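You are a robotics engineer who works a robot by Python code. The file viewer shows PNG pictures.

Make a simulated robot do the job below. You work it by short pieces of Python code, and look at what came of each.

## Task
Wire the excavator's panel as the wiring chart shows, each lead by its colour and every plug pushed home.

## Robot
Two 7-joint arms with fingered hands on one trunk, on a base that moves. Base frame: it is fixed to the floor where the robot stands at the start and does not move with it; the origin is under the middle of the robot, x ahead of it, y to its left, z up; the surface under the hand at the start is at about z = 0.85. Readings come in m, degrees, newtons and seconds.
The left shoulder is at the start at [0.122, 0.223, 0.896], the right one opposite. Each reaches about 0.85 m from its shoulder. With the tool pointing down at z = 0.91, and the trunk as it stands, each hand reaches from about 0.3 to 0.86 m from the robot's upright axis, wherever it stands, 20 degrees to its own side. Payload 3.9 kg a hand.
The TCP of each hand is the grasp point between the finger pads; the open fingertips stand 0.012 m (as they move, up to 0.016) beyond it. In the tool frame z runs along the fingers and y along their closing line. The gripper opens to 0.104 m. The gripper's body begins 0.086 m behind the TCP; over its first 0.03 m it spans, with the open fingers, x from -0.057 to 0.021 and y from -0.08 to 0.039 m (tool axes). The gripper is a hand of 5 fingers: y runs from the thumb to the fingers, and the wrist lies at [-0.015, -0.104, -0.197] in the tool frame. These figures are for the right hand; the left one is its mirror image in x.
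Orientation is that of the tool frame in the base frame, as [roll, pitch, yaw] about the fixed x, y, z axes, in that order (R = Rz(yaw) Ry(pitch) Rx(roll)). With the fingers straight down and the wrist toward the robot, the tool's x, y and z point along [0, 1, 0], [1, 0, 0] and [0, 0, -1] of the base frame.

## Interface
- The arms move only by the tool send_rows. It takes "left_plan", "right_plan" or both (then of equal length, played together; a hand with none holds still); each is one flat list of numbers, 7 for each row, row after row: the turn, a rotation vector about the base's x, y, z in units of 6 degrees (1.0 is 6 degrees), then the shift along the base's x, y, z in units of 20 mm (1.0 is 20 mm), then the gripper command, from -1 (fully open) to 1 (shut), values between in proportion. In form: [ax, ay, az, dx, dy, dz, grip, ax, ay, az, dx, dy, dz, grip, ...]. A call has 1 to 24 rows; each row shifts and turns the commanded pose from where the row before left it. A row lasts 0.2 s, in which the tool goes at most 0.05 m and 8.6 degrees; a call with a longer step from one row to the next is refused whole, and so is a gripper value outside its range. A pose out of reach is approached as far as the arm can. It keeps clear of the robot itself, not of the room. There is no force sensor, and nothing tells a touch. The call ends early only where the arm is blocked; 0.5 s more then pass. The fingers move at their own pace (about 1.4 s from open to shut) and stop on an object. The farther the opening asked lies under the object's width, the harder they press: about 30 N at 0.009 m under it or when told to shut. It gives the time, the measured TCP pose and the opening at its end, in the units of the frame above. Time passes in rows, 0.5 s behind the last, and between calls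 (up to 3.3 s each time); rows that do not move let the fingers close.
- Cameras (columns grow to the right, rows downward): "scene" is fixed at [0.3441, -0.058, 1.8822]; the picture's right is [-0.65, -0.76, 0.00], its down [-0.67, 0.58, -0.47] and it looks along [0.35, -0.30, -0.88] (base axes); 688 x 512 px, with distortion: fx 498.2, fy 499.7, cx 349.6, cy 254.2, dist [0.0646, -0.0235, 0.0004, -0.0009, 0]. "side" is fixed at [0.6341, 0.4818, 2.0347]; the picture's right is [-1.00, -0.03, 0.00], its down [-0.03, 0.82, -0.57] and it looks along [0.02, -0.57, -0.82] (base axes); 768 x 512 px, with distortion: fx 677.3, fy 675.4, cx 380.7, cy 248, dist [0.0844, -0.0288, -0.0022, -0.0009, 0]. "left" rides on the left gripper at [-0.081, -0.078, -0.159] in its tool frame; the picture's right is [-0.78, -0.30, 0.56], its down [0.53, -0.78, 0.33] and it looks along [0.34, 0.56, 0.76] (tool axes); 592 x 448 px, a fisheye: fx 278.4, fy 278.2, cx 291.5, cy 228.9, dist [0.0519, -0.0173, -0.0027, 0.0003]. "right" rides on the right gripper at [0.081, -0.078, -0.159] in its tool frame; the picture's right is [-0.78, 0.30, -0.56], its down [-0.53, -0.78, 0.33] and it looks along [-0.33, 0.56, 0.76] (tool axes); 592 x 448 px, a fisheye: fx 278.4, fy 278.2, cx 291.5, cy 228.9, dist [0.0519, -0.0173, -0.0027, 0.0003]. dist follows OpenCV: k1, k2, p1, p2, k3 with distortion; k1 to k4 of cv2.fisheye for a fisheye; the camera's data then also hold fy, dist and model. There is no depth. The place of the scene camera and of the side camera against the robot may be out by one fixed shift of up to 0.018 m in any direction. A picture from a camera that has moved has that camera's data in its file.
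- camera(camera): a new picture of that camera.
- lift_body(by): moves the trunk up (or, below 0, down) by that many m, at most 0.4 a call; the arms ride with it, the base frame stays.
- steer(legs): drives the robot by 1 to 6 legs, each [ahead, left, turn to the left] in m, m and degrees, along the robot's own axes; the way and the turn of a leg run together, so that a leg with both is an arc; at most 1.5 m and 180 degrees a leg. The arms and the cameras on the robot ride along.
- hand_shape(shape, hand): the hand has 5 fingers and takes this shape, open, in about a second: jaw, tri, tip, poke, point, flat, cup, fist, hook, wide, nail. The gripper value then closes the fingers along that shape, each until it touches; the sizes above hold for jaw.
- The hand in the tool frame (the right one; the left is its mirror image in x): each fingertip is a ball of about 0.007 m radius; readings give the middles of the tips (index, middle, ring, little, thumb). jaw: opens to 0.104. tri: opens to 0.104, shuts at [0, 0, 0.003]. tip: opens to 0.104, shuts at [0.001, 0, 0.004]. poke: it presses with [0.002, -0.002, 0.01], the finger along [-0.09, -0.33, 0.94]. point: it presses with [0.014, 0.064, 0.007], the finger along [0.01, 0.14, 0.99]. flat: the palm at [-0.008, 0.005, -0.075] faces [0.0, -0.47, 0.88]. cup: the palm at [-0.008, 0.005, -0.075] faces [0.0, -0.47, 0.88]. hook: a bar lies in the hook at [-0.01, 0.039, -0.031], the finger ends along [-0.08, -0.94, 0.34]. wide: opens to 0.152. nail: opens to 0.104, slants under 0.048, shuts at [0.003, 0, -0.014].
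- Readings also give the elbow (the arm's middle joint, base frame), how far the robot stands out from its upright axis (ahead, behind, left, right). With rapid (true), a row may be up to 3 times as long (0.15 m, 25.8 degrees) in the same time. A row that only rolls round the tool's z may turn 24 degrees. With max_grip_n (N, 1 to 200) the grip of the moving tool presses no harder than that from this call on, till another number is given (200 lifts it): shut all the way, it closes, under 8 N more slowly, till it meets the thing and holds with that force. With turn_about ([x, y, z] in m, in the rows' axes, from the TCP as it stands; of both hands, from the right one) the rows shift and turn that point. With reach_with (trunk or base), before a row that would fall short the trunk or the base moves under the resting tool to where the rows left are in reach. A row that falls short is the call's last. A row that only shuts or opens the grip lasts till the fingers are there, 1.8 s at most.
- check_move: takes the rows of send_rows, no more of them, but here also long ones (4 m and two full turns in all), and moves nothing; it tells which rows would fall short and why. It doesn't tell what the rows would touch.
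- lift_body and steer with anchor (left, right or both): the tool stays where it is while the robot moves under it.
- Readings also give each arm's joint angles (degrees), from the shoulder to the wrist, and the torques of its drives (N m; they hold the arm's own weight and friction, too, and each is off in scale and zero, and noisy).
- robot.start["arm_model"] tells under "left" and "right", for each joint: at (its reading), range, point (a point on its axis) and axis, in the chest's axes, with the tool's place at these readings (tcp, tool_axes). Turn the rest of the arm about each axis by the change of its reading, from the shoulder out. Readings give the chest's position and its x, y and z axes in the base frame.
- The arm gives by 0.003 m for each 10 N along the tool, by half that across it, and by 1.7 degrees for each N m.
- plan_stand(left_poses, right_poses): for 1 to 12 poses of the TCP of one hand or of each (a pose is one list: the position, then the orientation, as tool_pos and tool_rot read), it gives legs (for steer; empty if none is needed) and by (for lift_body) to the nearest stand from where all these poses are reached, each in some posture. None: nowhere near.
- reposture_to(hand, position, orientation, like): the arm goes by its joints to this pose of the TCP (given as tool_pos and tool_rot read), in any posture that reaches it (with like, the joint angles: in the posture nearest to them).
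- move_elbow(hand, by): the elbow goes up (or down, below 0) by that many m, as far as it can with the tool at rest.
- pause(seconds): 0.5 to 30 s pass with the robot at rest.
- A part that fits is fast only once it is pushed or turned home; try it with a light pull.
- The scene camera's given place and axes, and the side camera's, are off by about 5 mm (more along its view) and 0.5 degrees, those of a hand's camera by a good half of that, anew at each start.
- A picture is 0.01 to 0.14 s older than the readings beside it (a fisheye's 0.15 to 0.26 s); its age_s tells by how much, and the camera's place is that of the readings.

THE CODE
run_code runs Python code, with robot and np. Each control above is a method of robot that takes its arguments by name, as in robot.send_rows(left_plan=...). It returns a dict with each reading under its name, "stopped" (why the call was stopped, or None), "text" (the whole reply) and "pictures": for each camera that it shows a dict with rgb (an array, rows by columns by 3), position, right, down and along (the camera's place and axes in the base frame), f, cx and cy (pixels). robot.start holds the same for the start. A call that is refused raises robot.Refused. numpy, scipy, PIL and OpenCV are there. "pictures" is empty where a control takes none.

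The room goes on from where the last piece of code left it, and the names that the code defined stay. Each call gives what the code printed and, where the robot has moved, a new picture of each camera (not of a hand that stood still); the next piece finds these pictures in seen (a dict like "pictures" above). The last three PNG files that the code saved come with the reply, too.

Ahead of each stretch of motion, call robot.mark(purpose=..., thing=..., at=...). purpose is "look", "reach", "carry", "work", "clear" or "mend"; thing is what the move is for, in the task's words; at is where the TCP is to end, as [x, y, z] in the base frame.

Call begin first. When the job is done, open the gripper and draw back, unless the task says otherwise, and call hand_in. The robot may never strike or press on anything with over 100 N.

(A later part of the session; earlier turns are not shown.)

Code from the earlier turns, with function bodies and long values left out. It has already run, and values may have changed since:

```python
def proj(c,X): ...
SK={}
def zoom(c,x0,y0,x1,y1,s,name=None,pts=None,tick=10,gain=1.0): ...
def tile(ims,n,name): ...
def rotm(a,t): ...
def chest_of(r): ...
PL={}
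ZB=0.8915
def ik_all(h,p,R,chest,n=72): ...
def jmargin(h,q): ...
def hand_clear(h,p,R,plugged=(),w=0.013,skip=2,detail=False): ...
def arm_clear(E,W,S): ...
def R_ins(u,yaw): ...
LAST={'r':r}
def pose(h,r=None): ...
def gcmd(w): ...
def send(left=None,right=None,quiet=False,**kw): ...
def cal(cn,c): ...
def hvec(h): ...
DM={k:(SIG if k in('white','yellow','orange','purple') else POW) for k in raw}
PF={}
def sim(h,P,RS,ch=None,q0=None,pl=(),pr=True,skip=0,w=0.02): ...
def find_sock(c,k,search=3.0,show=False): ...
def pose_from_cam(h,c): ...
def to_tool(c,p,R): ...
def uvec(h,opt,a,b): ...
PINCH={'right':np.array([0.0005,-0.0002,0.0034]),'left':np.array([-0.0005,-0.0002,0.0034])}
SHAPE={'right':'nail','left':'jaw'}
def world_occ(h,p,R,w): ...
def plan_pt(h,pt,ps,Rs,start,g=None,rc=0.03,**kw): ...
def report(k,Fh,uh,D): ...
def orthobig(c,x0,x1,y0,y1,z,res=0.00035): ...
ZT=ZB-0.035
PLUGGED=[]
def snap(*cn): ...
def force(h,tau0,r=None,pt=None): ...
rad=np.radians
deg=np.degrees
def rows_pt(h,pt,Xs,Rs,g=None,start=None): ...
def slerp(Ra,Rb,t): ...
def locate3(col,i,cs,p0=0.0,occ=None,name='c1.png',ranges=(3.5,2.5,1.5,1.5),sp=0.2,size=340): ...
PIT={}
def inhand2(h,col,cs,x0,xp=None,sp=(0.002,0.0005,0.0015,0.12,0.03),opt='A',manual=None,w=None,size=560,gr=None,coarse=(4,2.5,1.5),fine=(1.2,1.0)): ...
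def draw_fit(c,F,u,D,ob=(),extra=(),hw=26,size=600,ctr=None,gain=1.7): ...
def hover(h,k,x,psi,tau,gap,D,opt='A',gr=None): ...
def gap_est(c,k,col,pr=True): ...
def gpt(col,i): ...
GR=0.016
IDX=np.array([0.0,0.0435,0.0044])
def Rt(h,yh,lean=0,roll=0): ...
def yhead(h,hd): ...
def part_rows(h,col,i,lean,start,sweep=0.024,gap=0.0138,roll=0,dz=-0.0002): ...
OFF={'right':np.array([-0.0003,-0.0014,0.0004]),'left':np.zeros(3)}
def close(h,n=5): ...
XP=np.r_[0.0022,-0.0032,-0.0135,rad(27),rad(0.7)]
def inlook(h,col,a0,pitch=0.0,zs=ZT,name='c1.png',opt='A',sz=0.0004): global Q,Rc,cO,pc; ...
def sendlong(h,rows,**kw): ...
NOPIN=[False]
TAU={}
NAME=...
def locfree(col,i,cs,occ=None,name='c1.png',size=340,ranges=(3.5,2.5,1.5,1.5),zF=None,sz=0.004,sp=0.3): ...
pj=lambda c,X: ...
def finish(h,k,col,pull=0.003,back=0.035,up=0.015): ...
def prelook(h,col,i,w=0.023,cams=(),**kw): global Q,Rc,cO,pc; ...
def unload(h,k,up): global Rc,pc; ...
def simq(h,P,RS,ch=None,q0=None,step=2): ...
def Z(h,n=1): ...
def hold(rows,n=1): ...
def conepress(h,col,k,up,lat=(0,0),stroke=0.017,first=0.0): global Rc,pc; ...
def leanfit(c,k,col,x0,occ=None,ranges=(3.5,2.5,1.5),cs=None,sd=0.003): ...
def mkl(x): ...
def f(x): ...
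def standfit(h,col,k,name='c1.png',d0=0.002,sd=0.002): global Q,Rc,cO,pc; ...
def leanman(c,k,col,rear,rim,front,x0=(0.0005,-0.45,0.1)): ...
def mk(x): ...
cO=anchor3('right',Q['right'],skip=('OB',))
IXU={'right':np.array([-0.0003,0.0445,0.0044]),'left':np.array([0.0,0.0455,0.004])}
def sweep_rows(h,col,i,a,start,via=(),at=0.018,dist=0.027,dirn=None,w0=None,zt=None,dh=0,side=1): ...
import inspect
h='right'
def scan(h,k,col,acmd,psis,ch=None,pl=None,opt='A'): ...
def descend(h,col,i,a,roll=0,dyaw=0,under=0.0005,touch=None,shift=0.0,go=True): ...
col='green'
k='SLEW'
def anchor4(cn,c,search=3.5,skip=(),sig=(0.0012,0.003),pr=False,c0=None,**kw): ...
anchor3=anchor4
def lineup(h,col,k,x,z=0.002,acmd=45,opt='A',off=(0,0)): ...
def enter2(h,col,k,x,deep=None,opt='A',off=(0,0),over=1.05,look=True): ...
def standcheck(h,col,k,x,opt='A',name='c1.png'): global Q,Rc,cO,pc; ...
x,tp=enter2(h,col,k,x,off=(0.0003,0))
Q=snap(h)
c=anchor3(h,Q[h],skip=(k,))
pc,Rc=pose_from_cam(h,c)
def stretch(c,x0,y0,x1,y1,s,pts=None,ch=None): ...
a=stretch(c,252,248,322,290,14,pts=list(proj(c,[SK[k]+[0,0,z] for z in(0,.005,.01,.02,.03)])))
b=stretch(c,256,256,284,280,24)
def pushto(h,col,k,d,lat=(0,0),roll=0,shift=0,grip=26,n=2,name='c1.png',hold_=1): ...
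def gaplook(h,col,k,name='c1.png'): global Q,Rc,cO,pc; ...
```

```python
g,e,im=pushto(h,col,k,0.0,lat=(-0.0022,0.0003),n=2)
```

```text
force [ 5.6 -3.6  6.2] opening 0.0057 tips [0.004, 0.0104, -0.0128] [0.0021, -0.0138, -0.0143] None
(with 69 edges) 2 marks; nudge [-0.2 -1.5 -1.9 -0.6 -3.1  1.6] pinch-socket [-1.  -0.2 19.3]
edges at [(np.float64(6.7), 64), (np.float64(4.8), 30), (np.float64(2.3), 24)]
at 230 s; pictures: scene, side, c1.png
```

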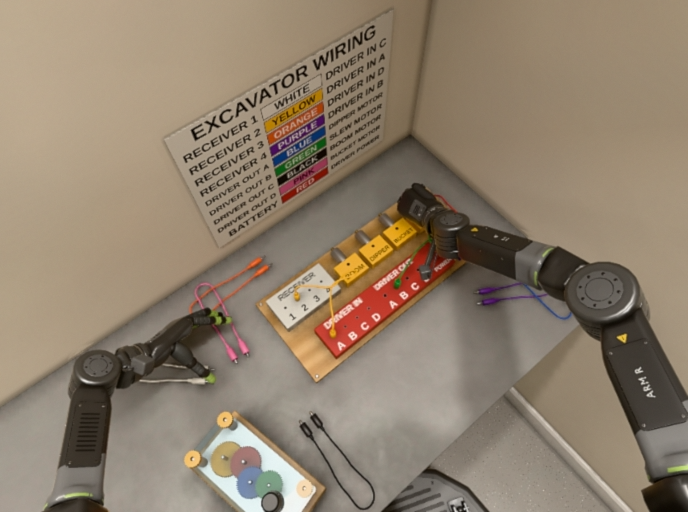

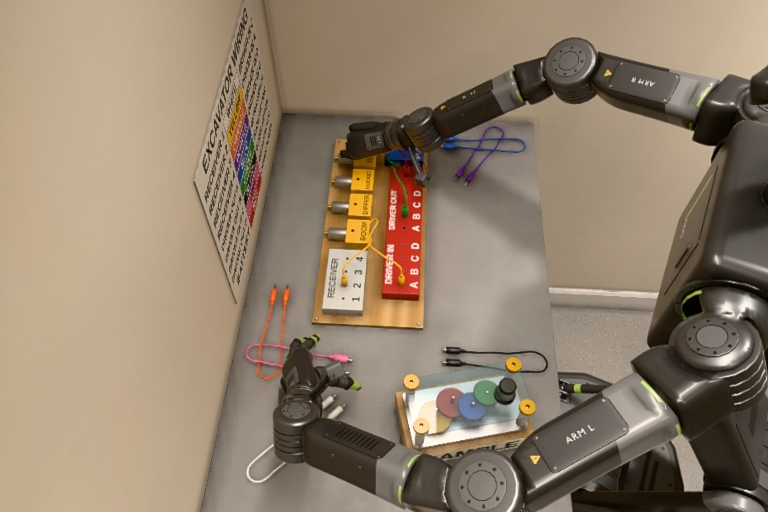

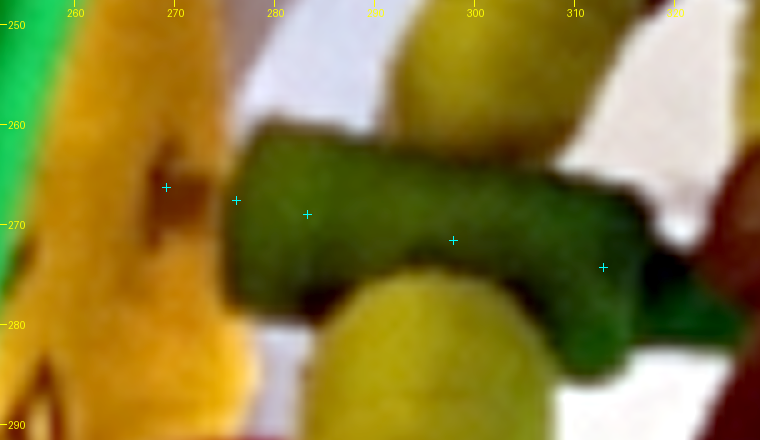

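```python
g,e,im=pushto(h,col,k,0.014,lat=(0.0003,-0.0005),roll=1.5,shift=0.0007,n=4,hold_=2)
```

```text
force [ 3.6 -3.6 15.5] opening 0.0058 tips [0.0045, 0.0093, -0.0131] [-0.0002, -0.0122, -0.015] None
(with 48 edges) 1 marks; nudge [ 1.4 -1.7  0.8 16.  18.5 -2.3] pinch-socket [-0.4  0.2 10.7]
edges at [(np.float64(4.5), 32), (np.float64(-5.5), 28), (np.float64(0.6), 18)]
at 232 s; pictures: scene, right, side, c1.png
```

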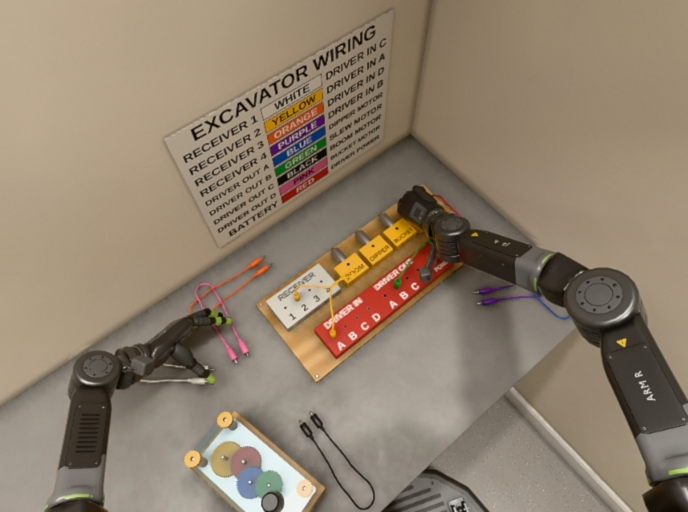

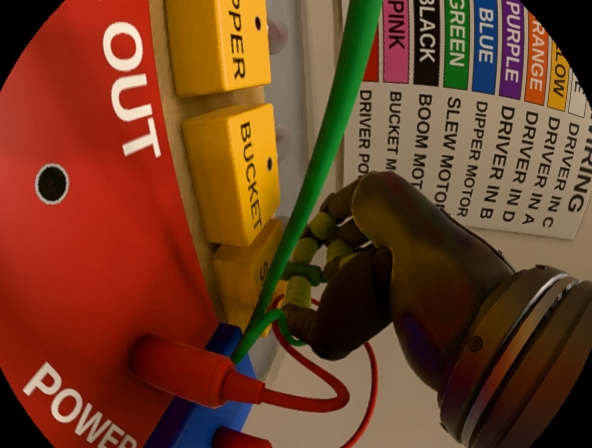

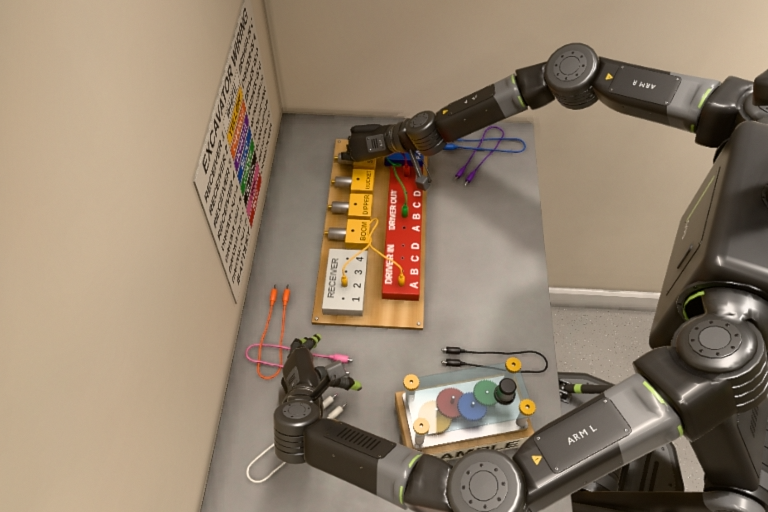

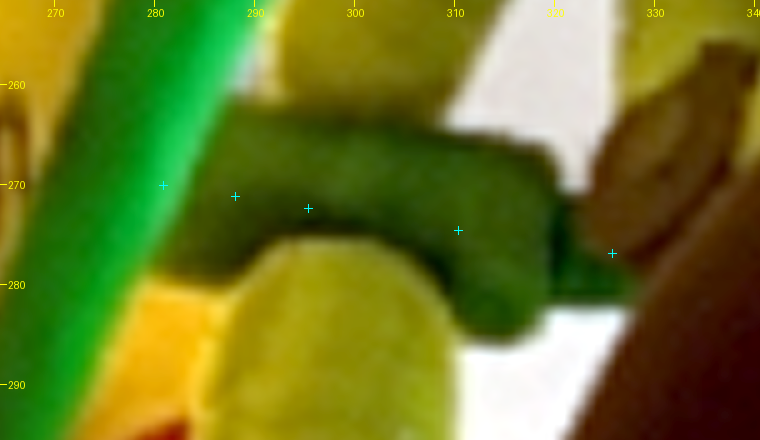

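```python
PLUGGED.append('SLEW')
unload(h,k,0.008)
im=finish(h,k,col,pull=0.003,back=0.04,up=0.02);im.resize((680,680)).save('c1.png')
```

```text
unloaded [ 7.  -3.2  1.7] pinch height 14.4
pull [-1.   1.1  3.6]
(with 128 edges) edges at [(np.float64(1.0), 54), (np.float64(-1.2), 32), (np.float64(-2.4), 11)]
at 235 s; pictures: scene, right, side, c1.png
```

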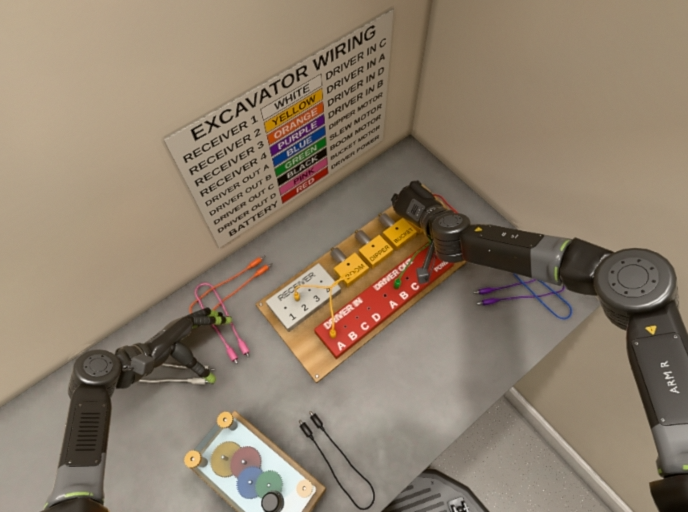

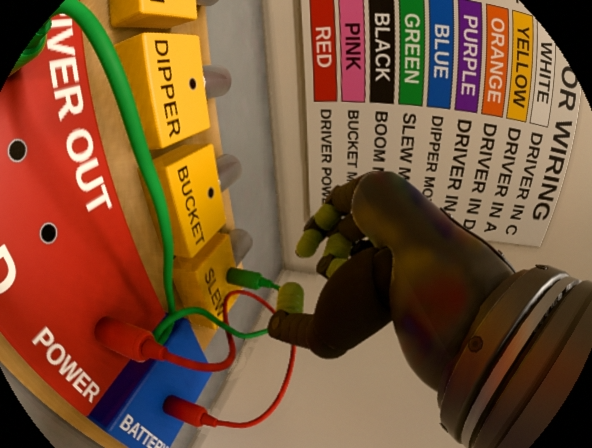

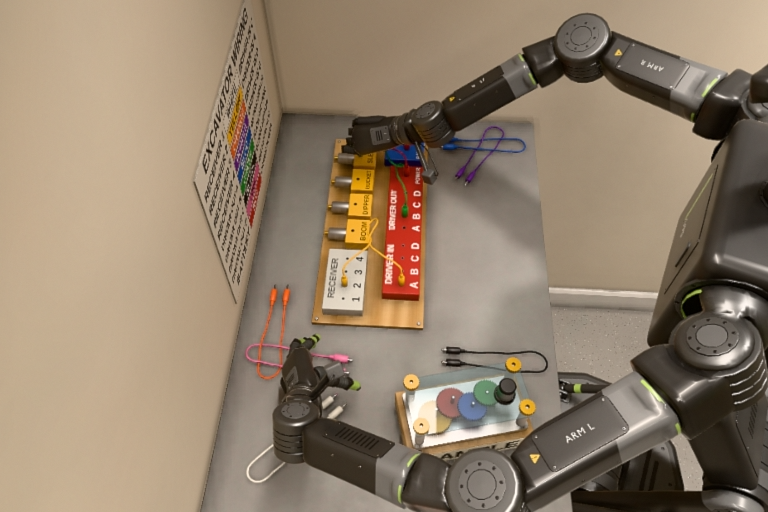

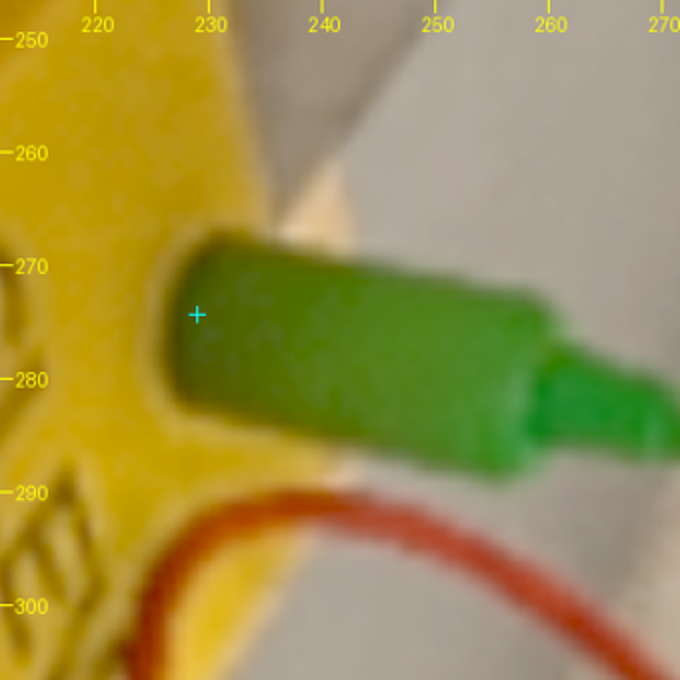

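```python
c=anchor3(h,snap(h)[h],skip=(k,),pr=True);print(np.round(c['nudge']*1000,1),list(c['obs']))
for q in('DIP','BUC','OC','OD'):
    o=find_sock(c,q,3);print(q,None if o is None else np.round(o-proj(c,SK[q])[0],2))
SHAPE['left']='nail';PINCH['left']=np.array([-0.0026,-0.0007,-0.0144])
def scan2(h,k,acmd=45,ch=None,pl=None,psis=range(-180,180,15),opt='A'):
    ch=ch or chest_of(LAST['r']);pl=PLUGGED if pl is None else pl;out=[]
    for psi in psis:
        R=R_ins(uvec(h,opt,rad(acmd),0),psi);p=SK[k]+[0,0,GR]-R@PINCH[h];o=ik_all(h,p,R,ch,72)
        if o is None: continue
        qq,E,W,S=o;m=jmargin(h,qq);c=arm_clear(E,W,S)*1000;sc=np.minimum(m,c/2);i=np.argmax(sc)
        if sc[i]>5: out.append('%d:m%.0f%s/h%.0f'%(psi,sc[i],'+' if qq[i,5]>0 else '-',1000*hand_clear(h,p,R,[q for q in pl if q!=k],0.012,2)))
    print(h,k,' '.join(out))
ALL=list(SK)
for q in('IB','IC','ID','R1','R3','R4','OA','OC','OD','BOOM','DIP','BUC'):
    for hh in('right','left'): scan2(hh,q,pl=ALL)
```

```text
right nudge [-2.4 -0.4  0.3 -1.3 -0.3 -1.9] sd [0.4 0.4 0.5 2.3 2.7 2.1] sOD(0.3,0.2) sDIP(0.0,-0.0) sBUC(-0.1,-0.1)
(with 126 edges) [-2.8 -0.5 -0.8 -2.2 -4.6 -1. ] ['sOD', 'sDIP', 'sBUC']
DIP None
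BUC None
OC None
OD None
right IB -15:m12-/h-5 0:m19-/h-6 15:m27-/h-5 30:m34-/h0 45:m40-/h3 60:m45-/h-5 75:m49-/h-13 90:m49-/h-13 105:m47+/h-11 120:m42+/h-3 135:m34+/h1
left IB -180:m38+/h-6 -165:m36+/h-5 -150:m29+/h-1 -135:m28+/h1 -120:m27-/h-3 -105:m29-/h-11 -90:m32-/h-11 -75:m35-/h-11 -60:m35-/h-3 -45:m27-/h4 -30:m21-/h0 -15:m15-/h-5 0:m10-/h-6 165:m22+/h-5
right IC -30:m8-/h-1 -15:m17-/h-5 0:m24-/h-6 15:m32-/h-5 30:m39-/h0 45:m45-/h3 60:m49-/h-5 75:m52-/h-13 90:m52-/h-13 105:m50+/h-11 120:m44+/h-3 135:m35+/h1
left IC -180:m37+/h-6 -165:m38+/h-5 -150:m37+/h-1 -135:m33-/h1 -120:m32-/h-3 -105:m34-/h-11 -90:m35-/h-12 -75:m37-/h-11 -60:m33-/h-3 -45:m26-/h5 -30:m18-/h0 -15:m12-/h-5
right ID -30:m13-/h-1 -15:m20-/h-5 0:m27-/h-6 15:m36-/h-5 30:m43-/h0 45:m49-/h3 60:m50-/h-5 75:m55-/h-13 90:m55-/h-8 105:m52+/h-3 120:m46+/h-7 135:m34+/h-2
left ID -180:m29+/h-6 -165:m40+/h-5 -150:m39+/h-1 -135:m38-/h1 -120:m37-/h-3 -105:m36-/h-11 -90:m39-/h-11 -75:m35-/h-3 -60:m28-/h-6 -45:m21-/h-0 -30:m13-/h4
right R1 30:m9-/h12 45:m16-/h12 60:m21-/h4 75:m24-/h-4 90:m22-/h-13 105:m14-/h-11
left R1 -165:m13+/h5 -150:m38+/h12 -135:m30+/h13 -120:m25+/h7 -105:m25-/h-1 -90:m26-/h-9 -75:m30-/h-11 -60:m36-/h-3 -45:m40-/h4 -30:m33-/h0 -15:m27-/h-5 0:m19-/h-6
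right R3 15:m9-/h-5 30:m18-/h0 45:m25-/h3 60:m29-/h-5 75:m31-/h-13 90:m28-/h-13 105:m18-/h-11
left R3 -150:m36+/h-1 -135:m35+/h1 -120:m32+/h-3 -105:m33-/h-11 -90:m37-/h-12 -75:m39-/h-11 -60:m40-/h-3 -45:m33-/h4 -30:m25-/h0 -15:m13-/h-5
right R4 15:m14-/h-5 30:m23-/h0 45:m29-/h3 60:m33-/h-5 75:m34-/h-13 90:m31-/h-8
left R4 -150:m27+/h-1 -135:m37+/h1 -120:m37+/h-3 -105:m38-/h-11 -90:m39-/h-12 -75:m40-/h-3 -60:m35-/h5 -45:m27-/h12 -30:m17-/h12
right OA -45:m10-/h-2 -30:m19-/h5 -15:m25-/h-1 0:m32-/h-3 15:m41-/h-1 30:m49-/h3 45:m49-/h-0 60:m52-/h-5 75:m57-/h-4 90:m56-/h-13 105:m54+/h-11 120:m47+/h-3 135:m22+/h1
left OA -165:m31+/h-1 -150:m38+/h5 -135:m40-/h-3 -120:m40-/h-7 -105:m38-/h-3 -90:m33-/h-9 -75:m27-/h-11 -60:m20-/h-3 -45:m12-/h5
right OC -45:m18-/h1 -30:m25-/h-1 -15:m31-/h-5 0:m38-/h-6 15:m49-/h-5 30:m52-/h0 45:m52-/h3 60:m56-/h-5 75:m58-/h-13 90:m56+/h-13 105:m55+/h-11 120:m34+/h-3
left OC -150:m24-/h-1 -135:m29-/h1 -120:m29-/h-3 -105:m27-/h-11 -90:m22-/h-12 -75:m15-/h-11 -60:m6-/h-3
right OD -45:m21-/h1 -30:m28-/h-1 -15:m33-/h-5 0:m41-/h-6 15:m52-/h-5 30:m53-/h0 45:m54-/h3 60:m57-/h-5 75:m58-/h-13 90:m56+/h-8 105:m48+/h-1 120:m20+/h-6
left OD -150:m14-/h-1 -135:m22-/h1 -120:m23-/h-3 -105:m20-/h-11 -90:m15-/h-12 -75:m8-/h-4
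right BOOM 0:m15-/h12 15:m25-/h12 30:m32-/h12 45:m37-/h11 60:m40-/h6 75:m40-/h12 90:m35+/h12
left BOOM -135:m32+/h9 -120:m36-/h12 -105:m37-/h12 -90:m33-/h12 -75:m28-/h10 -60:m20-/h7 -45:m9-/h12
right DIP 0:m23-/h10 15:m32-/h10 30:m39-/h12 45:m43-/h11 60:m45-/h6 75:m42+/h10 90:m18-/h12
left DIP -120:m18-/h7 -105:m20-/h12 -90:m17-/h12 -75:m9-/h10
right BUC 0:m29-/h11 15:m38-/h11 30:m43-/h12 45:m46-/h11 60:m44-/h6 75:m26-/h10
left BUC
at 235 s; pictures: none, as the robot has not moved
```

```python
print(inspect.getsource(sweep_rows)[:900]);print(IDX,OFF,IXU,{k_:(np.round(v[0],4),round(deg(v[1]))) for k_,v in PF.items()},PL)
Q=snap('scene','side');cS,cD=cal('scene',Q['scene']),cal('side',Q['side'])
tile([orthobig(cS,0.31,0.59,-0.74,-0.48,ZT+0.004,res=0.0005),orthobig(cD,0.31,0.59,-0.74,-0.48,ZT+0.004,res=0.0005)],2,'c1.png')
```

```text
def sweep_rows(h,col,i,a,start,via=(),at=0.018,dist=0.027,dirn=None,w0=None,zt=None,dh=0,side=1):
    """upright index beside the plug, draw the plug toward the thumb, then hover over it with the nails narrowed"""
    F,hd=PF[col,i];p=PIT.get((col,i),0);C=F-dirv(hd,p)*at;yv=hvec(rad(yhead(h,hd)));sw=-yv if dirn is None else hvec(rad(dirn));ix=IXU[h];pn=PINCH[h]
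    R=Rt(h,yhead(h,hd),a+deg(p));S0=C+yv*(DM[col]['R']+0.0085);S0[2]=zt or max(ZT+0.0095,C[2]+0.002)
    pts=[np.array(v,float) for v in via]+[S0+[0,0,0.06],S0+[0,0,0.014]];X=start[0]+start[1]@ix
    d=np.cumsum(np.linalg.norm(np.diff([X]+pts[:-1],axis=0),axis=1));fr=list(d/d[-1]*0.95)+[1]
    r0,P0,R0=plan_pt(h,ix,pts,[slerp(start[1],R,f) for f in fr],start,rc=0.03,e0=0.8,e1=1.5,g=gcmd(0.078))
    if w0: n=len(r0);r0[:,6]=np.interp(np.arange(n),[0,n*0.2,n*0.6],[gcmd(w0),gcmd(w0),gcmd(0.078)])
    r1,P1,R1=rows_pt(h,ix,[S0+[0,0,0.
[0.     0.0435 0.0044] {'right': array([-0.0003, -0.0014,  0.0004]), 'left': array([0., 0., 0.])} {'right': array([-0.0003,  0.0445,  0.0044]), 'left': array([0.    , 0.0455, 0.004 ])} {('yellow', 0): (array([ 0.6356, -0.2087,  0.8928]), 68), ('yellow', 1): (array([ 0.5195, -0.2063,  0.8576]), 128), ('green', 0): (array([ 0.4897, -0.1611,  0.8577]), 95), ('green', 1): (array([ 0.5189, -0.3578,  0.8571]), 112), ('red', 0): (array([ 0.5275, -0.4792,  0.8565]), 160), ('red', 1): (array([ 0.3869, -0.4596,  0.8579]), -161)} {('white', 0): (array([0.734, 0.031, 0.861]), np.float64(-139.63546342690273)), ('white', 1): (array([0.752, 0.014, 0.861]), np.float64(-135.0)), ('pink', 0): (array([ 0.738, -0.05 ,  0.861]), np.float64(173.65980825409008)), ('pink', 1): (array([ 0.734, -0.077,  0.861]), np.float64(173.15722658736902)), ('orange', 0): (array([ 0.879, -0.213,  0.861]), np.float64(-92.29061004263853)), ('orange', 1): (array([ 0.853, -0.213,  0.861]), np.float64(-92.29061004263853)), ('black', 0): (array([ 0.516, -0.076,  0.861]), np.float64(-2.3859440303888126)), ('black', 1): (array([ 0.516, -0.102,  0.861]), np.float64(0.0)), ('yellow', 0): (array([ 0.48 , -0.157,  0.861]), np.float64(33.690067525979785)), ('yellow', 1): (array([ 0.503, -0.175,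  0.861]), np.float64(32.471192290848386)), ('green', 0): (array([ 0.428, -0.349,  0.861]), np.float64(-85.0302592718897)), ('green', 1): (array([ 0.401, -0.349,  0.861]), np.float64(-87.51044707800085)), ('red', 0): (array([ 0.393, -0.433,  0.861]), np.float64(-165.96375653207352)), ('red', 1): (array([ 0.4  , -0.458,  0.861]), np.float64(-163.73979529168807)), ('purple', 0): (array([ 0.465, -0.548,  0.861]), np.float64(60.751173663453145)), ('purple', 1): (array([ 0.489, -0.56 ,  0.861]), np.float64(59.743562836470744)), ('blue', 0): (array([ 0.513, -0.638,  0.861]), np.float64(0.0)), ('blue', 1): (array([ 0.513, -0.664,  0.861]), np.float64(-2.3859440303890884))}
at 235 s; pictures: c1.png
```

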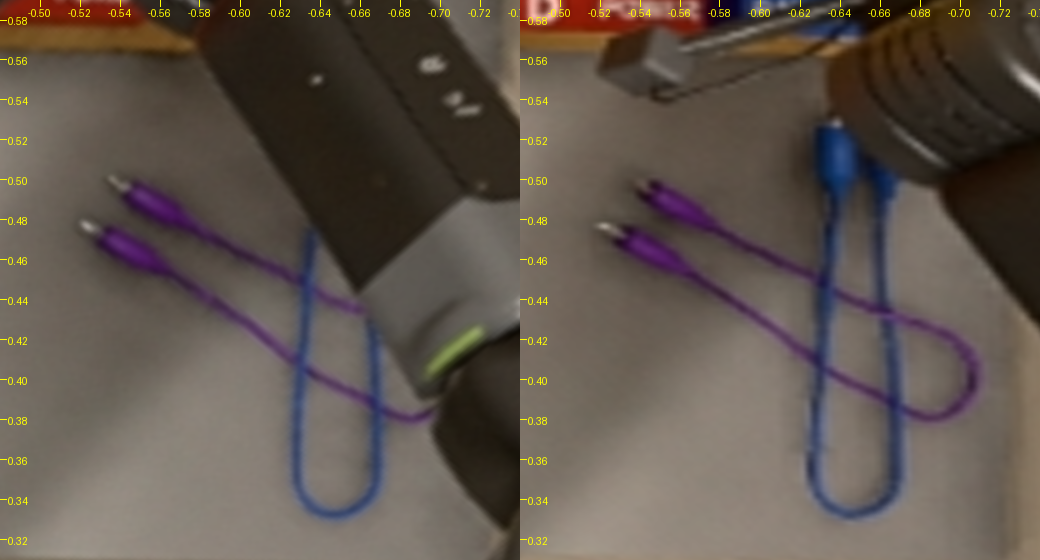

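```python
col='purple'
PF[col,0]=(np.array([0.4712,-0.5315,ZT+0.0059]),rad(60.5));PF[col,1]=(np.array([0.4945,-0.5445,ZT+0.0059]),rad(60))
ims=locate3(col,0,[cS,cD],name=None,sp=0.02,size=260)+locate3(col,1,[cS,cD],name=None,sp=0.02,size=260);tile(ims,4,'c1.png');PIT[col,0]=PIT[col,1]=0
def pre_rows(h,col,i,a,start,via=(),w0=0.02,gap=0.0138,high=0.022,fr=None,side=1,wopen=(0.25,0.7)):
    G=gpt(col,i);hd=PF[col,i][1];R=Rt(h,yhead(h,hd),a);S0=G+hvec(rad(yhead(h,hd)))*gap;S0[2]=ZT+0.0092;ix=IXU[h];X=start[0]+start[1]@ix
    pts=[np.array(v,float) for v in via]+[S0+[0,0,high+0.045],S0+[0,0,high]]
    if fr is None: d=np.cumsum(np.linalg.norm(np.diff([X]+pts[:-1],axis=0),axis=1));fr=list(d/d[-1]*0.95)+[1]
    rows,P,RS=plan_pt(h,ix,pts,[slerp(start[1],R,f) for f in fr],start,rc=0.04,e0=1.0,e1=2,g=gcmd(0.078));n=len(rows)
    rows[:,6]=np.interp(np.arange(n),[0,n*wopen[0],n*wopen[1]],[gcmd(w0),gcmd(w0),gcmd(0.078)]);sim(h,P,RS,pl=PLUGGED);return hold(rows),P,RS
st=pose(h);print(st[0]+st[1]@IXU[h])
rows,P,RS=pre_rows(h,col,0,28,st,via=[(0.745,-0.50,1.0),(0.62,-0.49,1.03)])
simq(h,P,RS)
```

```text
purple 0 [ 0.4697 -0.5327  0.8614] [67.9 22.5] moved [-1.5 -1.2  4.5] [46, 46] rms 2.20
purple 1 [ 0.4917 -0.5457  0.8614] [70.  25.3] moved [-2.8 -1.2  4.4] [46, 46] rms 2.44
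[ 0.7585 -0.5447  0.9407]
right 13 rows; joint margin [27 30 32 33 34 34 34 35 34 31 29 32 33] 
 arm [139 130 112  91  72  54  40  31  25  23  23  24  25] 
 hand [ 50  75  86  94 104 111 106 101 105 105  82  52  42] 
 q end [  78.   71. -114.  103.   65.  -12.   56.]
0 [  90   22 -120   65   33  -34   37] m 27 dq 5
2 [  95   29 -115   80   44  -42   40] m 32 dq 8
4 [  99   41 -113   96   48  -45   50] m 34 dq 8
6 [  98   54 -113  107   50  -42   58] m 34 dq 6
8 [  91   65 -111  110   53  -33   59] m 34 dq 6
10 [  89   73 -118  108   63  -18   57] m 29 dq 8
12 [  78   71 -114  103   65  -12   56] m 33 dq 3
at 235 s; pictures: c1.png
```

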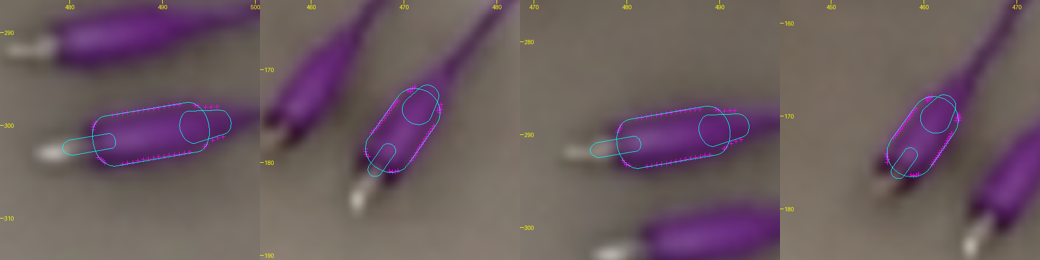

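```python
PF[col,0]=(np.array([0.4712,-0.5315,ZT+0.0059]),rad(60.5));PF[col,1]=(np.array([0.4945,-0.5445,ZT+0.0059]),rad(60));PIT[col,0]=PIT[col,1]=0
rows,P,RS=pre_rows(h,col,0,28,st,via=[(0.745,-0.50,1.0),(0.62,-0.49,1.03)])
robot.mark(purpose='reach',thing='purple lead, plug',at=list(map(float,gpt(col,0)-RS[-1]@PINCH[h])))
r=sendlong(h,rows,max_grip_n=20)
ims=prelook(h,col,0,w=0.078,sz=0.0005,sp=0.02);ims+=locfree(col,1,[cO],occ=world_occ(h,pc,Rc,0.078),name=None,sz=0.0005,sp=0.02);tile(ims,2,'c1.png')
```

```text
right 14 rows; joint margin [30 33 36 38 39 41 37 34 32 31 31 32 35 37] 
 arm [136 129 114  95  76  60  46  36  29  25  24  25  26  27] 
 hand [ 48  72  83  90  99 110 109 103 101 108 103  80  52  42] 
 q end [  69.   73. -103.  107.   37.  -19.   85.]
t 238.7 stopped: None chest [0.1061, -0.0902, 1.254] base [0.1294, -0.1003, -22.7]
right [0.4351, -0.5325, 0.8849] [-179.9, -28.0, 60.7] open 0.0762 
   q [73.3, 72.2, -108.4, 107.4, 36.1, -18.6, 87.9] elbow [0.0414, -0.6338, 1.2153] 
   tips [0.0003, 0.0454, 0.0039] [-0.0001, -0.0475, 0.0031] tau [11.86, 2.71, 3.93, 0.96, -0.17, 0.79, -0.14]
31 marks; nudge [-0.6 -0.5  0.1  1.3 -0.2  1.6] sd [0.2 0.3 0.3]
purple 0 [ 0.471  -0.5315  0.8571] [61.9 -0.2] moved [-0.2  0.   0.1] [47] rms 0.53 pin over table 4.2
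purple 1 [ 0.4936 -0.5447  0.8571] [55.9 -7.9] moved [-0.9 -0.2  0.1] [45] rms 1.16 pin over table 2.6
at 239 s; pictures: scene, right, side, c1.png
```

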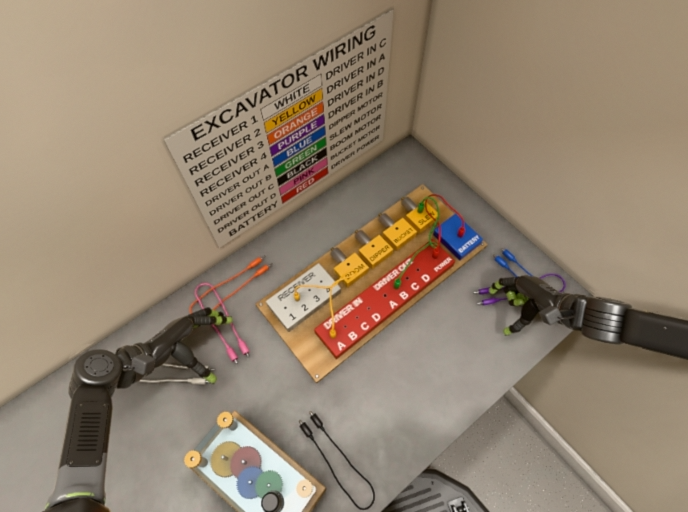

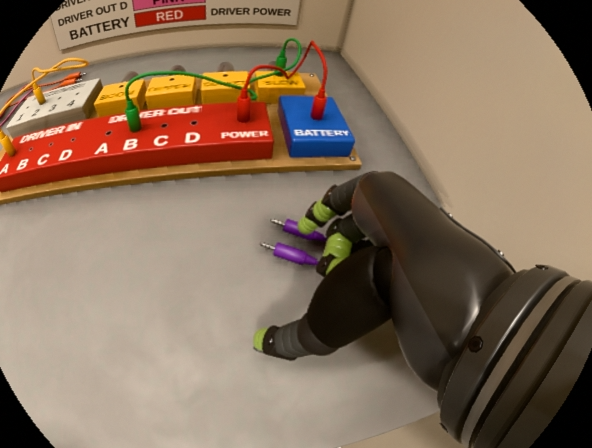

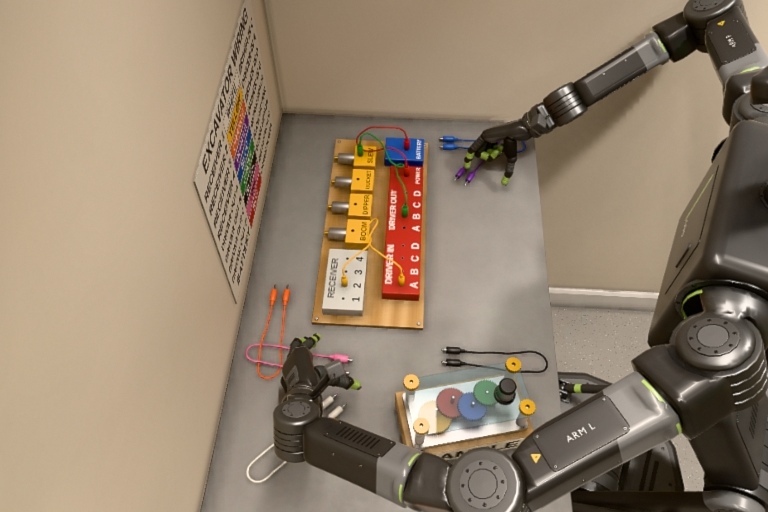

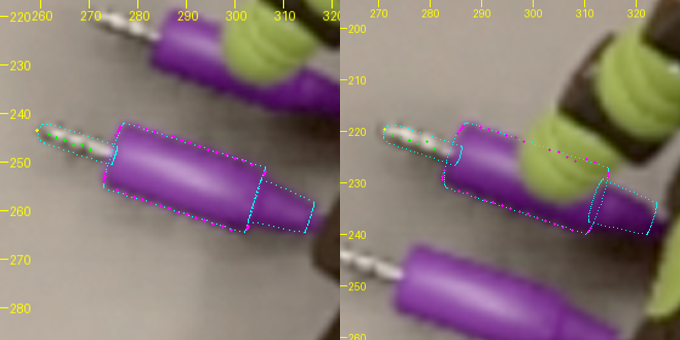

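```python
PIT[col,0]=0
rows,P,RS=part_rows(h,col,0,28,(pc,Rc),gap=0.0132,dz=ZT+0.0062-gpt(col,0)[2])
robot.mark(purpose='reach',thing='purple plug',at=list(map(float,P[-1])))
send(**{h:rows},quiet=True);w=close(h)
if w>0.004: x,im=inlook(h,col,28,sz=0.0005)
```

```text
closed: opening 0.0075 tips [0.0041, 0.0093, -0.0137] [0.0032, -0.013, -0.0161]
in hand [  3.56  -3.21 -13.06] [28.1 -0.8] 36 rms 0.58 pinch z 6.3
at 244 s; pictures: scene, right, side, c1.png
```

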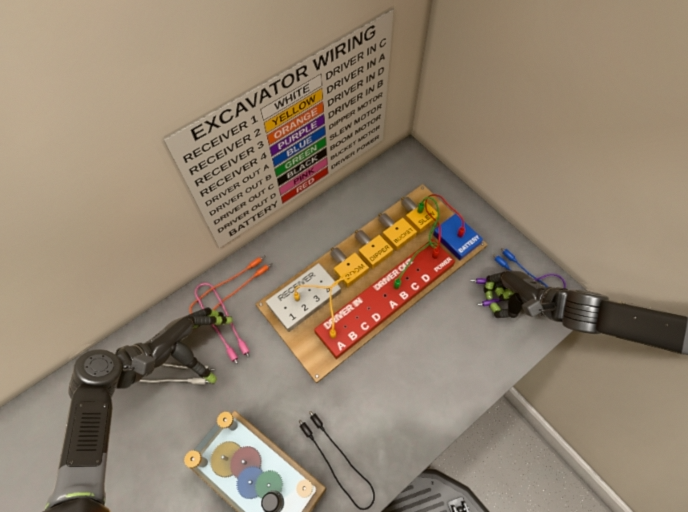

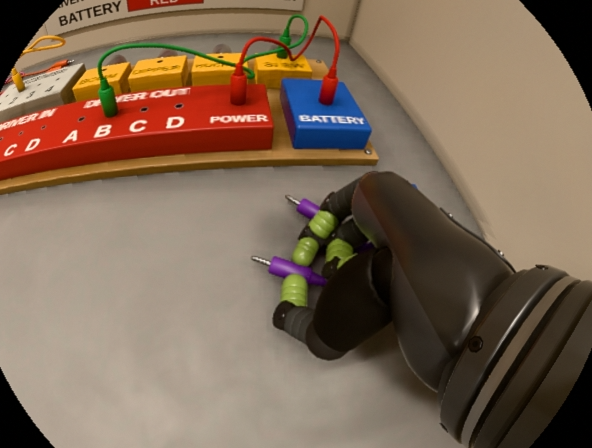

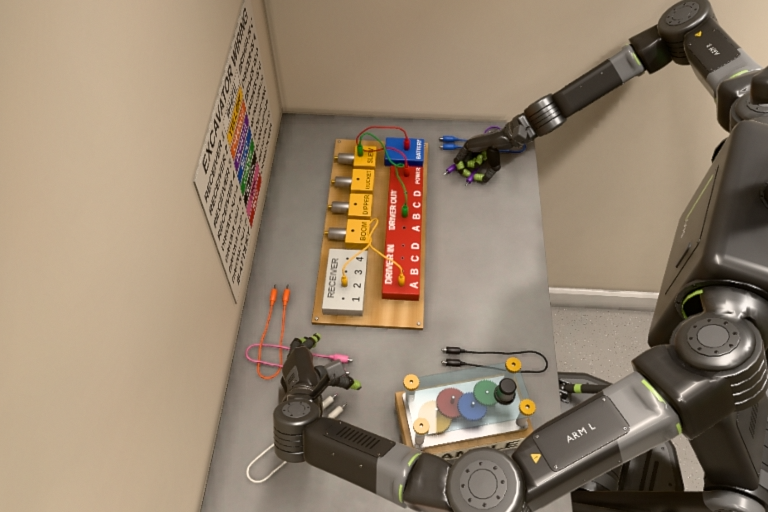

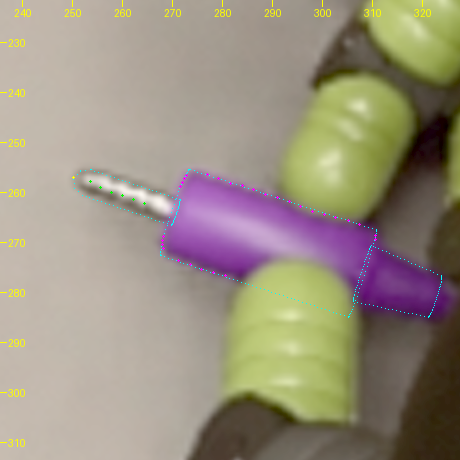

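```python
def pickscan(h,xy,ch=None,hds=range(-180,180,20),a=28):
    ch=ch or chest_of(LAST['r']);out=[]
    for hd in hds:
        R=Rt(h,yhead(h,rad(hd)),a);p=np.r_[xy,ZT+0.0062]-R@PINCH[h];o=ik_all(h,p,R,ch,72)
        if o is None: continue
        qq,E,W,S=o;m=jmargin(h,qq);c=arm_clear(E,W,S)*1000;sc=np.minimum(m,c/2);i=np.argmax(sc)
        if sc[i]>5: out.append('%d:%.0f%s'%(hd,sc[i],'+' if qq[i,5]>0 else '-'))
    print(h,xy,' '.join(out))
for xy in[(0.39,-0.32),(0.45,-0.32),(0.45,-0.45),(0.45,-0.2),(0.5,-0.4)]:
    for hh in('right','left'): pickscan(hh,xy)
pn=PINCH[h]
for yh,lean,roll in[(-28,28,0),(-28,28,25),(-10,28,25),(0,20,30),(0,28,45),(20,20,30),(20,0,45)]:
    for X in([0.463,-0.606,1.24],[0.41,-0.32,1.22]):
        R=Rt(h,yh,lean,roll);p=np.array(X)-R@pn;o=ik_all(h,p,R,chest_of(LAST['r']),72)
        if o is None: print(yh,lean,roll,X,'none');continue
        qq,E,W,S=o;m=jmargin(h,qq);c=arm_clear(E,W,S)*1000;sc=np.minimum(m,c/2);i=np.argmax(sc);print(yh,lean,roll,X,np.round(deg(qq[i])),'m%.0f c%.0f'%(m[i],c[i]),np.round(E[i],2),np.round(W,2),'hand %.0f'%(1000*hand_clear(h,p,R)))
```

```text
right (0.39, -0.32) -180:42+ -160:34- -140:27- -120:24- -100:21- -80:19- -60:18- -40:15- -20:14- 0:24- 20:18- 40:15- 60:16- 80:21- 100:29- 120:38- 140:48- 160:47-
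left (0.39, -0.32) -180:32- -160:28- -140:25- -120:24- -100:23- -80:19- -60:13- 120:13- 140:24- 160:33-
right (0.45, -0.32) -180:38+ -160:28- -140:21- -120:19- -100:17- -80:16- -60:17- -40:16- -20:17- 0:21- 20:27- 40:24- 60:25- 80:30- 100:39- 120:49- 140:53- 160:48+
left (0.45, -0.32) -180:35- -160:30- -140:27- -120:25- -100:24- -80:18- -60:16+ -40:9+ 140:21- 160:32-
right (0.45, -0.45) -180:27+ -160:19- -140:15- -120:17- -100:18- -80:18- -60:18- -40:19+ -20:20+ 0:31- 20:28- 40:29- 60:34- 80:42- 100:53- 120:48- 140:42- 160:37+
left (0.45, -0.45) -180:14- -160:22- -140:24- -120:22- -100:17- -80:9-
right (0.45, -0.2) -180:33- -160:24- -140:15- -120:8- -40:5- -20:9- 0:12- 20:22- 40:29- 60:26- 80:28- 100:34- 120:43- 140:51- 160:43-
left (0.45, -0.2) -180:15+ -160:11- -140:5- -120:10- -100:21- -80:23- -60:25- -40:15- -20:13- 0:12- 20:12- 40:12- 60:14- 80:19- 100:26- 120:34- 140:31+ 160:25+
right (0.5, -0.4) -180:18- -100:13- -80:16- -60:18- -40:20+ -20:22+ 0:26- 20:35- 40:34- 60:38- 80:45- 100:56- 120:53- 140:50+ 160:37+
left (0.5, -0.4) -180:23- -160:31- -140:33- -120:31- -100:26- -80:19- -60:12-
-28 28 0 [0.463, -0.606, 1.24] [-22. 121.  22.  96. 130. -41.  26.] m26 c46 [ 0.03 -0.6   1.41] [ 0.33 -0.65  1.39] hand 24
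-28 28 0 [0.41, -0.32, 1.22] [ 164.   42. -141.  140.   84.  -36.  112.] m4 c126 [ 0.05 -0.54  1.49] [ 0.27 -0.36  1.37] hand 308
-28 28 25 [0.463, -0.606, 1.24] [ 38.  50.   3. 116.  53. -80.  44.] m28 c64 [ 0.09 -0.6   1.1 ] [ 0.28 -0.59  1.34] hand 62
-28 28 25 [0.41, -0.32, 1.22] [ 179.    4. -154.  154.   27.  -42. -167.] m-10 c327 [ 0.07 -0.34  1.58] [ 0.23 -0.3   1.32] hand 342
-10 28 25 [0.463, -0.606, 1.24] [ 42.  40.  12. 105.  66. -88.  19.] m27 c51 [ 0.14 -0.58  1.08] [ 0.28 -0.65  1.34] hand 22
-10 28 25 [0.41, -0.32, 1.22] [ 166.   40. -152.  152.   24.  -38.  152.] m-8 c133 [ 0.05 -0.53  1.5 ] [ 0.23 -0.36  1.32] hand 306
0 20 30 [0.463, -0.606, 1.24] [ 44.  34.  18. 103.  65. -92.   3.] m23 c47 [ 0.17 -0.56  1.07] [ 0.28 -0.66  1.34] hand 11
0 20 30 [0.41, -0.32, 1.22] [ 165.   45. -153.  152.   18.  -37.  141.] m-8 c112 [ 0.05 -0.55  1.48] [ 0.23 -0.37  1.32] hand 296
0 28 45 [0.463, -0.606, 1.24] [ 36.  25.  28. 110.  63. -83.   4.] m32 c66 [ 0.17 -0.52  1.03] [ 0.26 -0.65  1.28] hand 21
0 28 45 [0.41, -0.32, 1.22] [ 155.   36. -159.  158.  -11.  -65.  169.] m-14 c129 [ 0.1  -0.53  1.49] [ 0.21 -0.36  1.26] hand 306
20 20 30 [0.463, -0.606, 1.24] [ 132.    4.  129.   86.  -81.  -99. -102.] m16 c33 [ 0.27 -0.44  1.46] [ 0.31 -0.72  1.34] hand -47
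20 20 30 [0.41, -0.32, 1.22] [ 149.   66. -139.  142.   58.  -16.   75.] m2 c45 [ 0.02 -0.62  1.37] [ 0.26 -0.43  1.32] hand 238
20 0 45 [0.463, -0.606, 1.24] [ 45.  23.  30.  98.  73. -96. -34.] m19 c32 [ 0.21 -0.52  1.06] [ 0.28 -0.69  1.3 ] hand -21
20 0 45 [0.41, -0.32, 1.22] [ 154.   60. -154.  151.  -14.  -33.  124.] m-7 c57 [ 0.03 -0.6   1.4 ] [ 0.23 -0.41  1.28] hand 263
at 244 s; pictures: none, as the robot has not moved
```

```python
T=pc+Rc@pn;k='IB'
x0=x.copy()
for yh,lean,roll in[(-30,24,0),(-30,24,12),(-35,20,25),(-20,10,10)]:
    RA=Rt(h,yh,lean,roll);A=np.array([0.465,-0.598,1.24])
    r1,P1,R1=rows_pt(h,pn,[T+[0,0,z] for z in(0.005,0.013,0.026)],[Rc]*3,start=(pc,Rc),g=1)
    r2,P2,R2=plan_pt(h,pn,[np.array([0.458,-0.575,1.0]),A],[slerp(Rc,RA,.3),RA],(P1[-1],Rc),g=1,v=0.04,e0=1.0,e1=2.5,rc=0.06)
    print(yh,lean,roll);qA=sim(h,list(P1)+list(P2),list(R1)+list(R2),pl=PLUGGED)
    ph,Rh=hover(h,k,x0,40,17,0.009,DM[col]);Hh=ph+Rh@pn
    r3,P3,R3=plan_pt(h,pn,[np.array([0.52,-0.40,1.21]),np.array([0.575,-0.32,1.07]),Hh+[0,0,0.045],Hh],[slerp(RA,Rh,f) for f in(.3,.65,.97,1)],(P2[-1],RA),g=1,v=0.035,e0=1.5,e1=3,rc=0.06)
    sim(h,P3,R3,pl=PLUGGED,q0=qA)
```

```text
-30 24 0
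right 14 rows; joint margin [40 39 38 36 31 32 35 37 37 38 40 43 45 46] 
 arm [31 30 28 26 24 23 23 24 24 24 24 25 26 27] 
 hand [ 5 13 26 44 72 65 60 56 54 52 50 48 46 46] 
 q end [113.  71. -92.  98.  95. -66.  44.]
right 19 rows; joint margin [44 39 36 32 30 28 27 26 26 27 29 31 34 37 38 35 35 34 34] 
 arm [ 26  27  28  31  36  44  53  62  72  84  97 112 127 142 158 173 182 186 187] 
 hand [ 58  93 128 164 199 234 265 253 227 202 179 159 131 105  79  53  31  22  20] 
 q end [  81.   13. -113.   94.   14.  -58.   40.]
-30 24 12
right 14 rows; joint margin [40 39 38 36 31 33 35 33 32 32 32 34 35 35] 
 arm [31 30 28 26 24 23 24 25 25 26 26 25 25 26] 
 hand [ 5 13 26 44 76 71 69 68 69 70 71 69 67 67] 
 q end [108.  77. -87. 109.  80. -58.  55.]
right 18 rows; joint margin [34 30 26 24 22 21 20 21 22 25 28 31 35 39 38 35 34 34] 
 arm [ 25  24  25  28  33  41  51  62  73  87 103 118 134 152 168 182 186 187] 
 hand [ 78 114 149 185 221 256 271 243 215 189 165 141 112  83  55  32  22  20] 
 q end [  81.   13. -113.   94.   14.  -58.   40.]
-35 20 25
right 14 rows; joint margin [40 39 38 36 38 34 31 28 26 24 23 23 23 24] 
 arm [31 30 28 26 24 24 25 26 26 27 26 25 25 25] 
 hand [ 5 13 26 44 81 84 86 85 84 83 82 81 81 80] 
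 q end [ 89.  78. -69. 120.  53. -62.  74.]
right 19 rows; joint margin [23 20 17 16 15 14 15 16 18 20 23 27 30 35 39 41 38 38 38] 
 arm [ 24  23  24  28  35  44  54  65  74  84  96 109 121 135 149 164 175 179 180] 
 hand [ 91 123 156 189 222 255 278 254 228 202 178 158 134 107  80  53  31  22  20] 
 q end [  74.   15. -105.   94.   12.  -59.   33.]
-20 10 10
right 14 rows; joint margin [40 39 38 36 31 33 36 34 34 34 35 37 39 39] 
 arm [31 30 28 26 24 23 23 24 24 24 24 24 25 25] 
 hand [ 5 13 26 44 76 72 70 70 71 72 73 73 72 71] 
 q end [109.  72. -86. 105.  83. -65.  37.]
right 18 rows; joint margin [38 34 30 28 26 24 23 23 24 25 28 31 35 39 38 37 37 36] 
 arm [ 25  26  28  31  37  46  56  66  76  88 101 117 134 152 169 179 183 184] 
 hand [ 83 118 152 187 223 256 276 252 225 200 176 152 118  86  54  31  22  20] 
 q end [  79.   13. -110.   94.   14.  -58.   38.]
at 244 s; pictures: none, as the robot has not moved
```

```python
RA=Rt(h,-29,22,3);A=np.array([0.465,-0.598,1.245])
r1,P1,R1=rows_pt(h,pn,[T+[0,0,z] for z in(0.005,0.013,0.026)],[Rc]*3,start=(pc,Rc),g=1)
r2,P2,R2=plan_pt(h,pn,[np.array([0.458,-0.575,1.0]),A],[slerp(Rc,RA,.3),RA],(P1[-1],Rc),g=1,v=0.035,e0=1.0,e1=3,rc=0.06)
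robot.mark(purpose='carry',thing='purple lead: lift it free of the blue lead',at=list(map(float,P2[-1])))
r=sendlong(h,hold(np.r_[r1,r2]),max_grip_n=7)
Q=snap('scene','side');tile([zoom(Q['scene'],440,180,640,380,3,gain=1.5),zoom(Q['side'],400,10,600,210,3,gain=1.5)],2,'c1.png')
```

```text
t 247.4 stopped: None chest [0.1051, -0.0909, 1.2556] base [0.1294, -0.1003, -22.7]
right [0.47, -0.5962, 1.2302] [177.2, -22.2, 60.9] open 0.0064 
   q [127.2, 71.3, -108.8, 100.9, 95.0, -60.3, 45.6] elbow [0.034, -0.6305, 1.3241] 
   tips [0.0041, 0.0093, -0.0137] [0.0033, -0.0122, -0.0148] tau [12.06, -5.34, 5.28, -2.07, -0.18, 1.09, -0.08]
at 248 s; pictures: scene, right, side, c1.png
```

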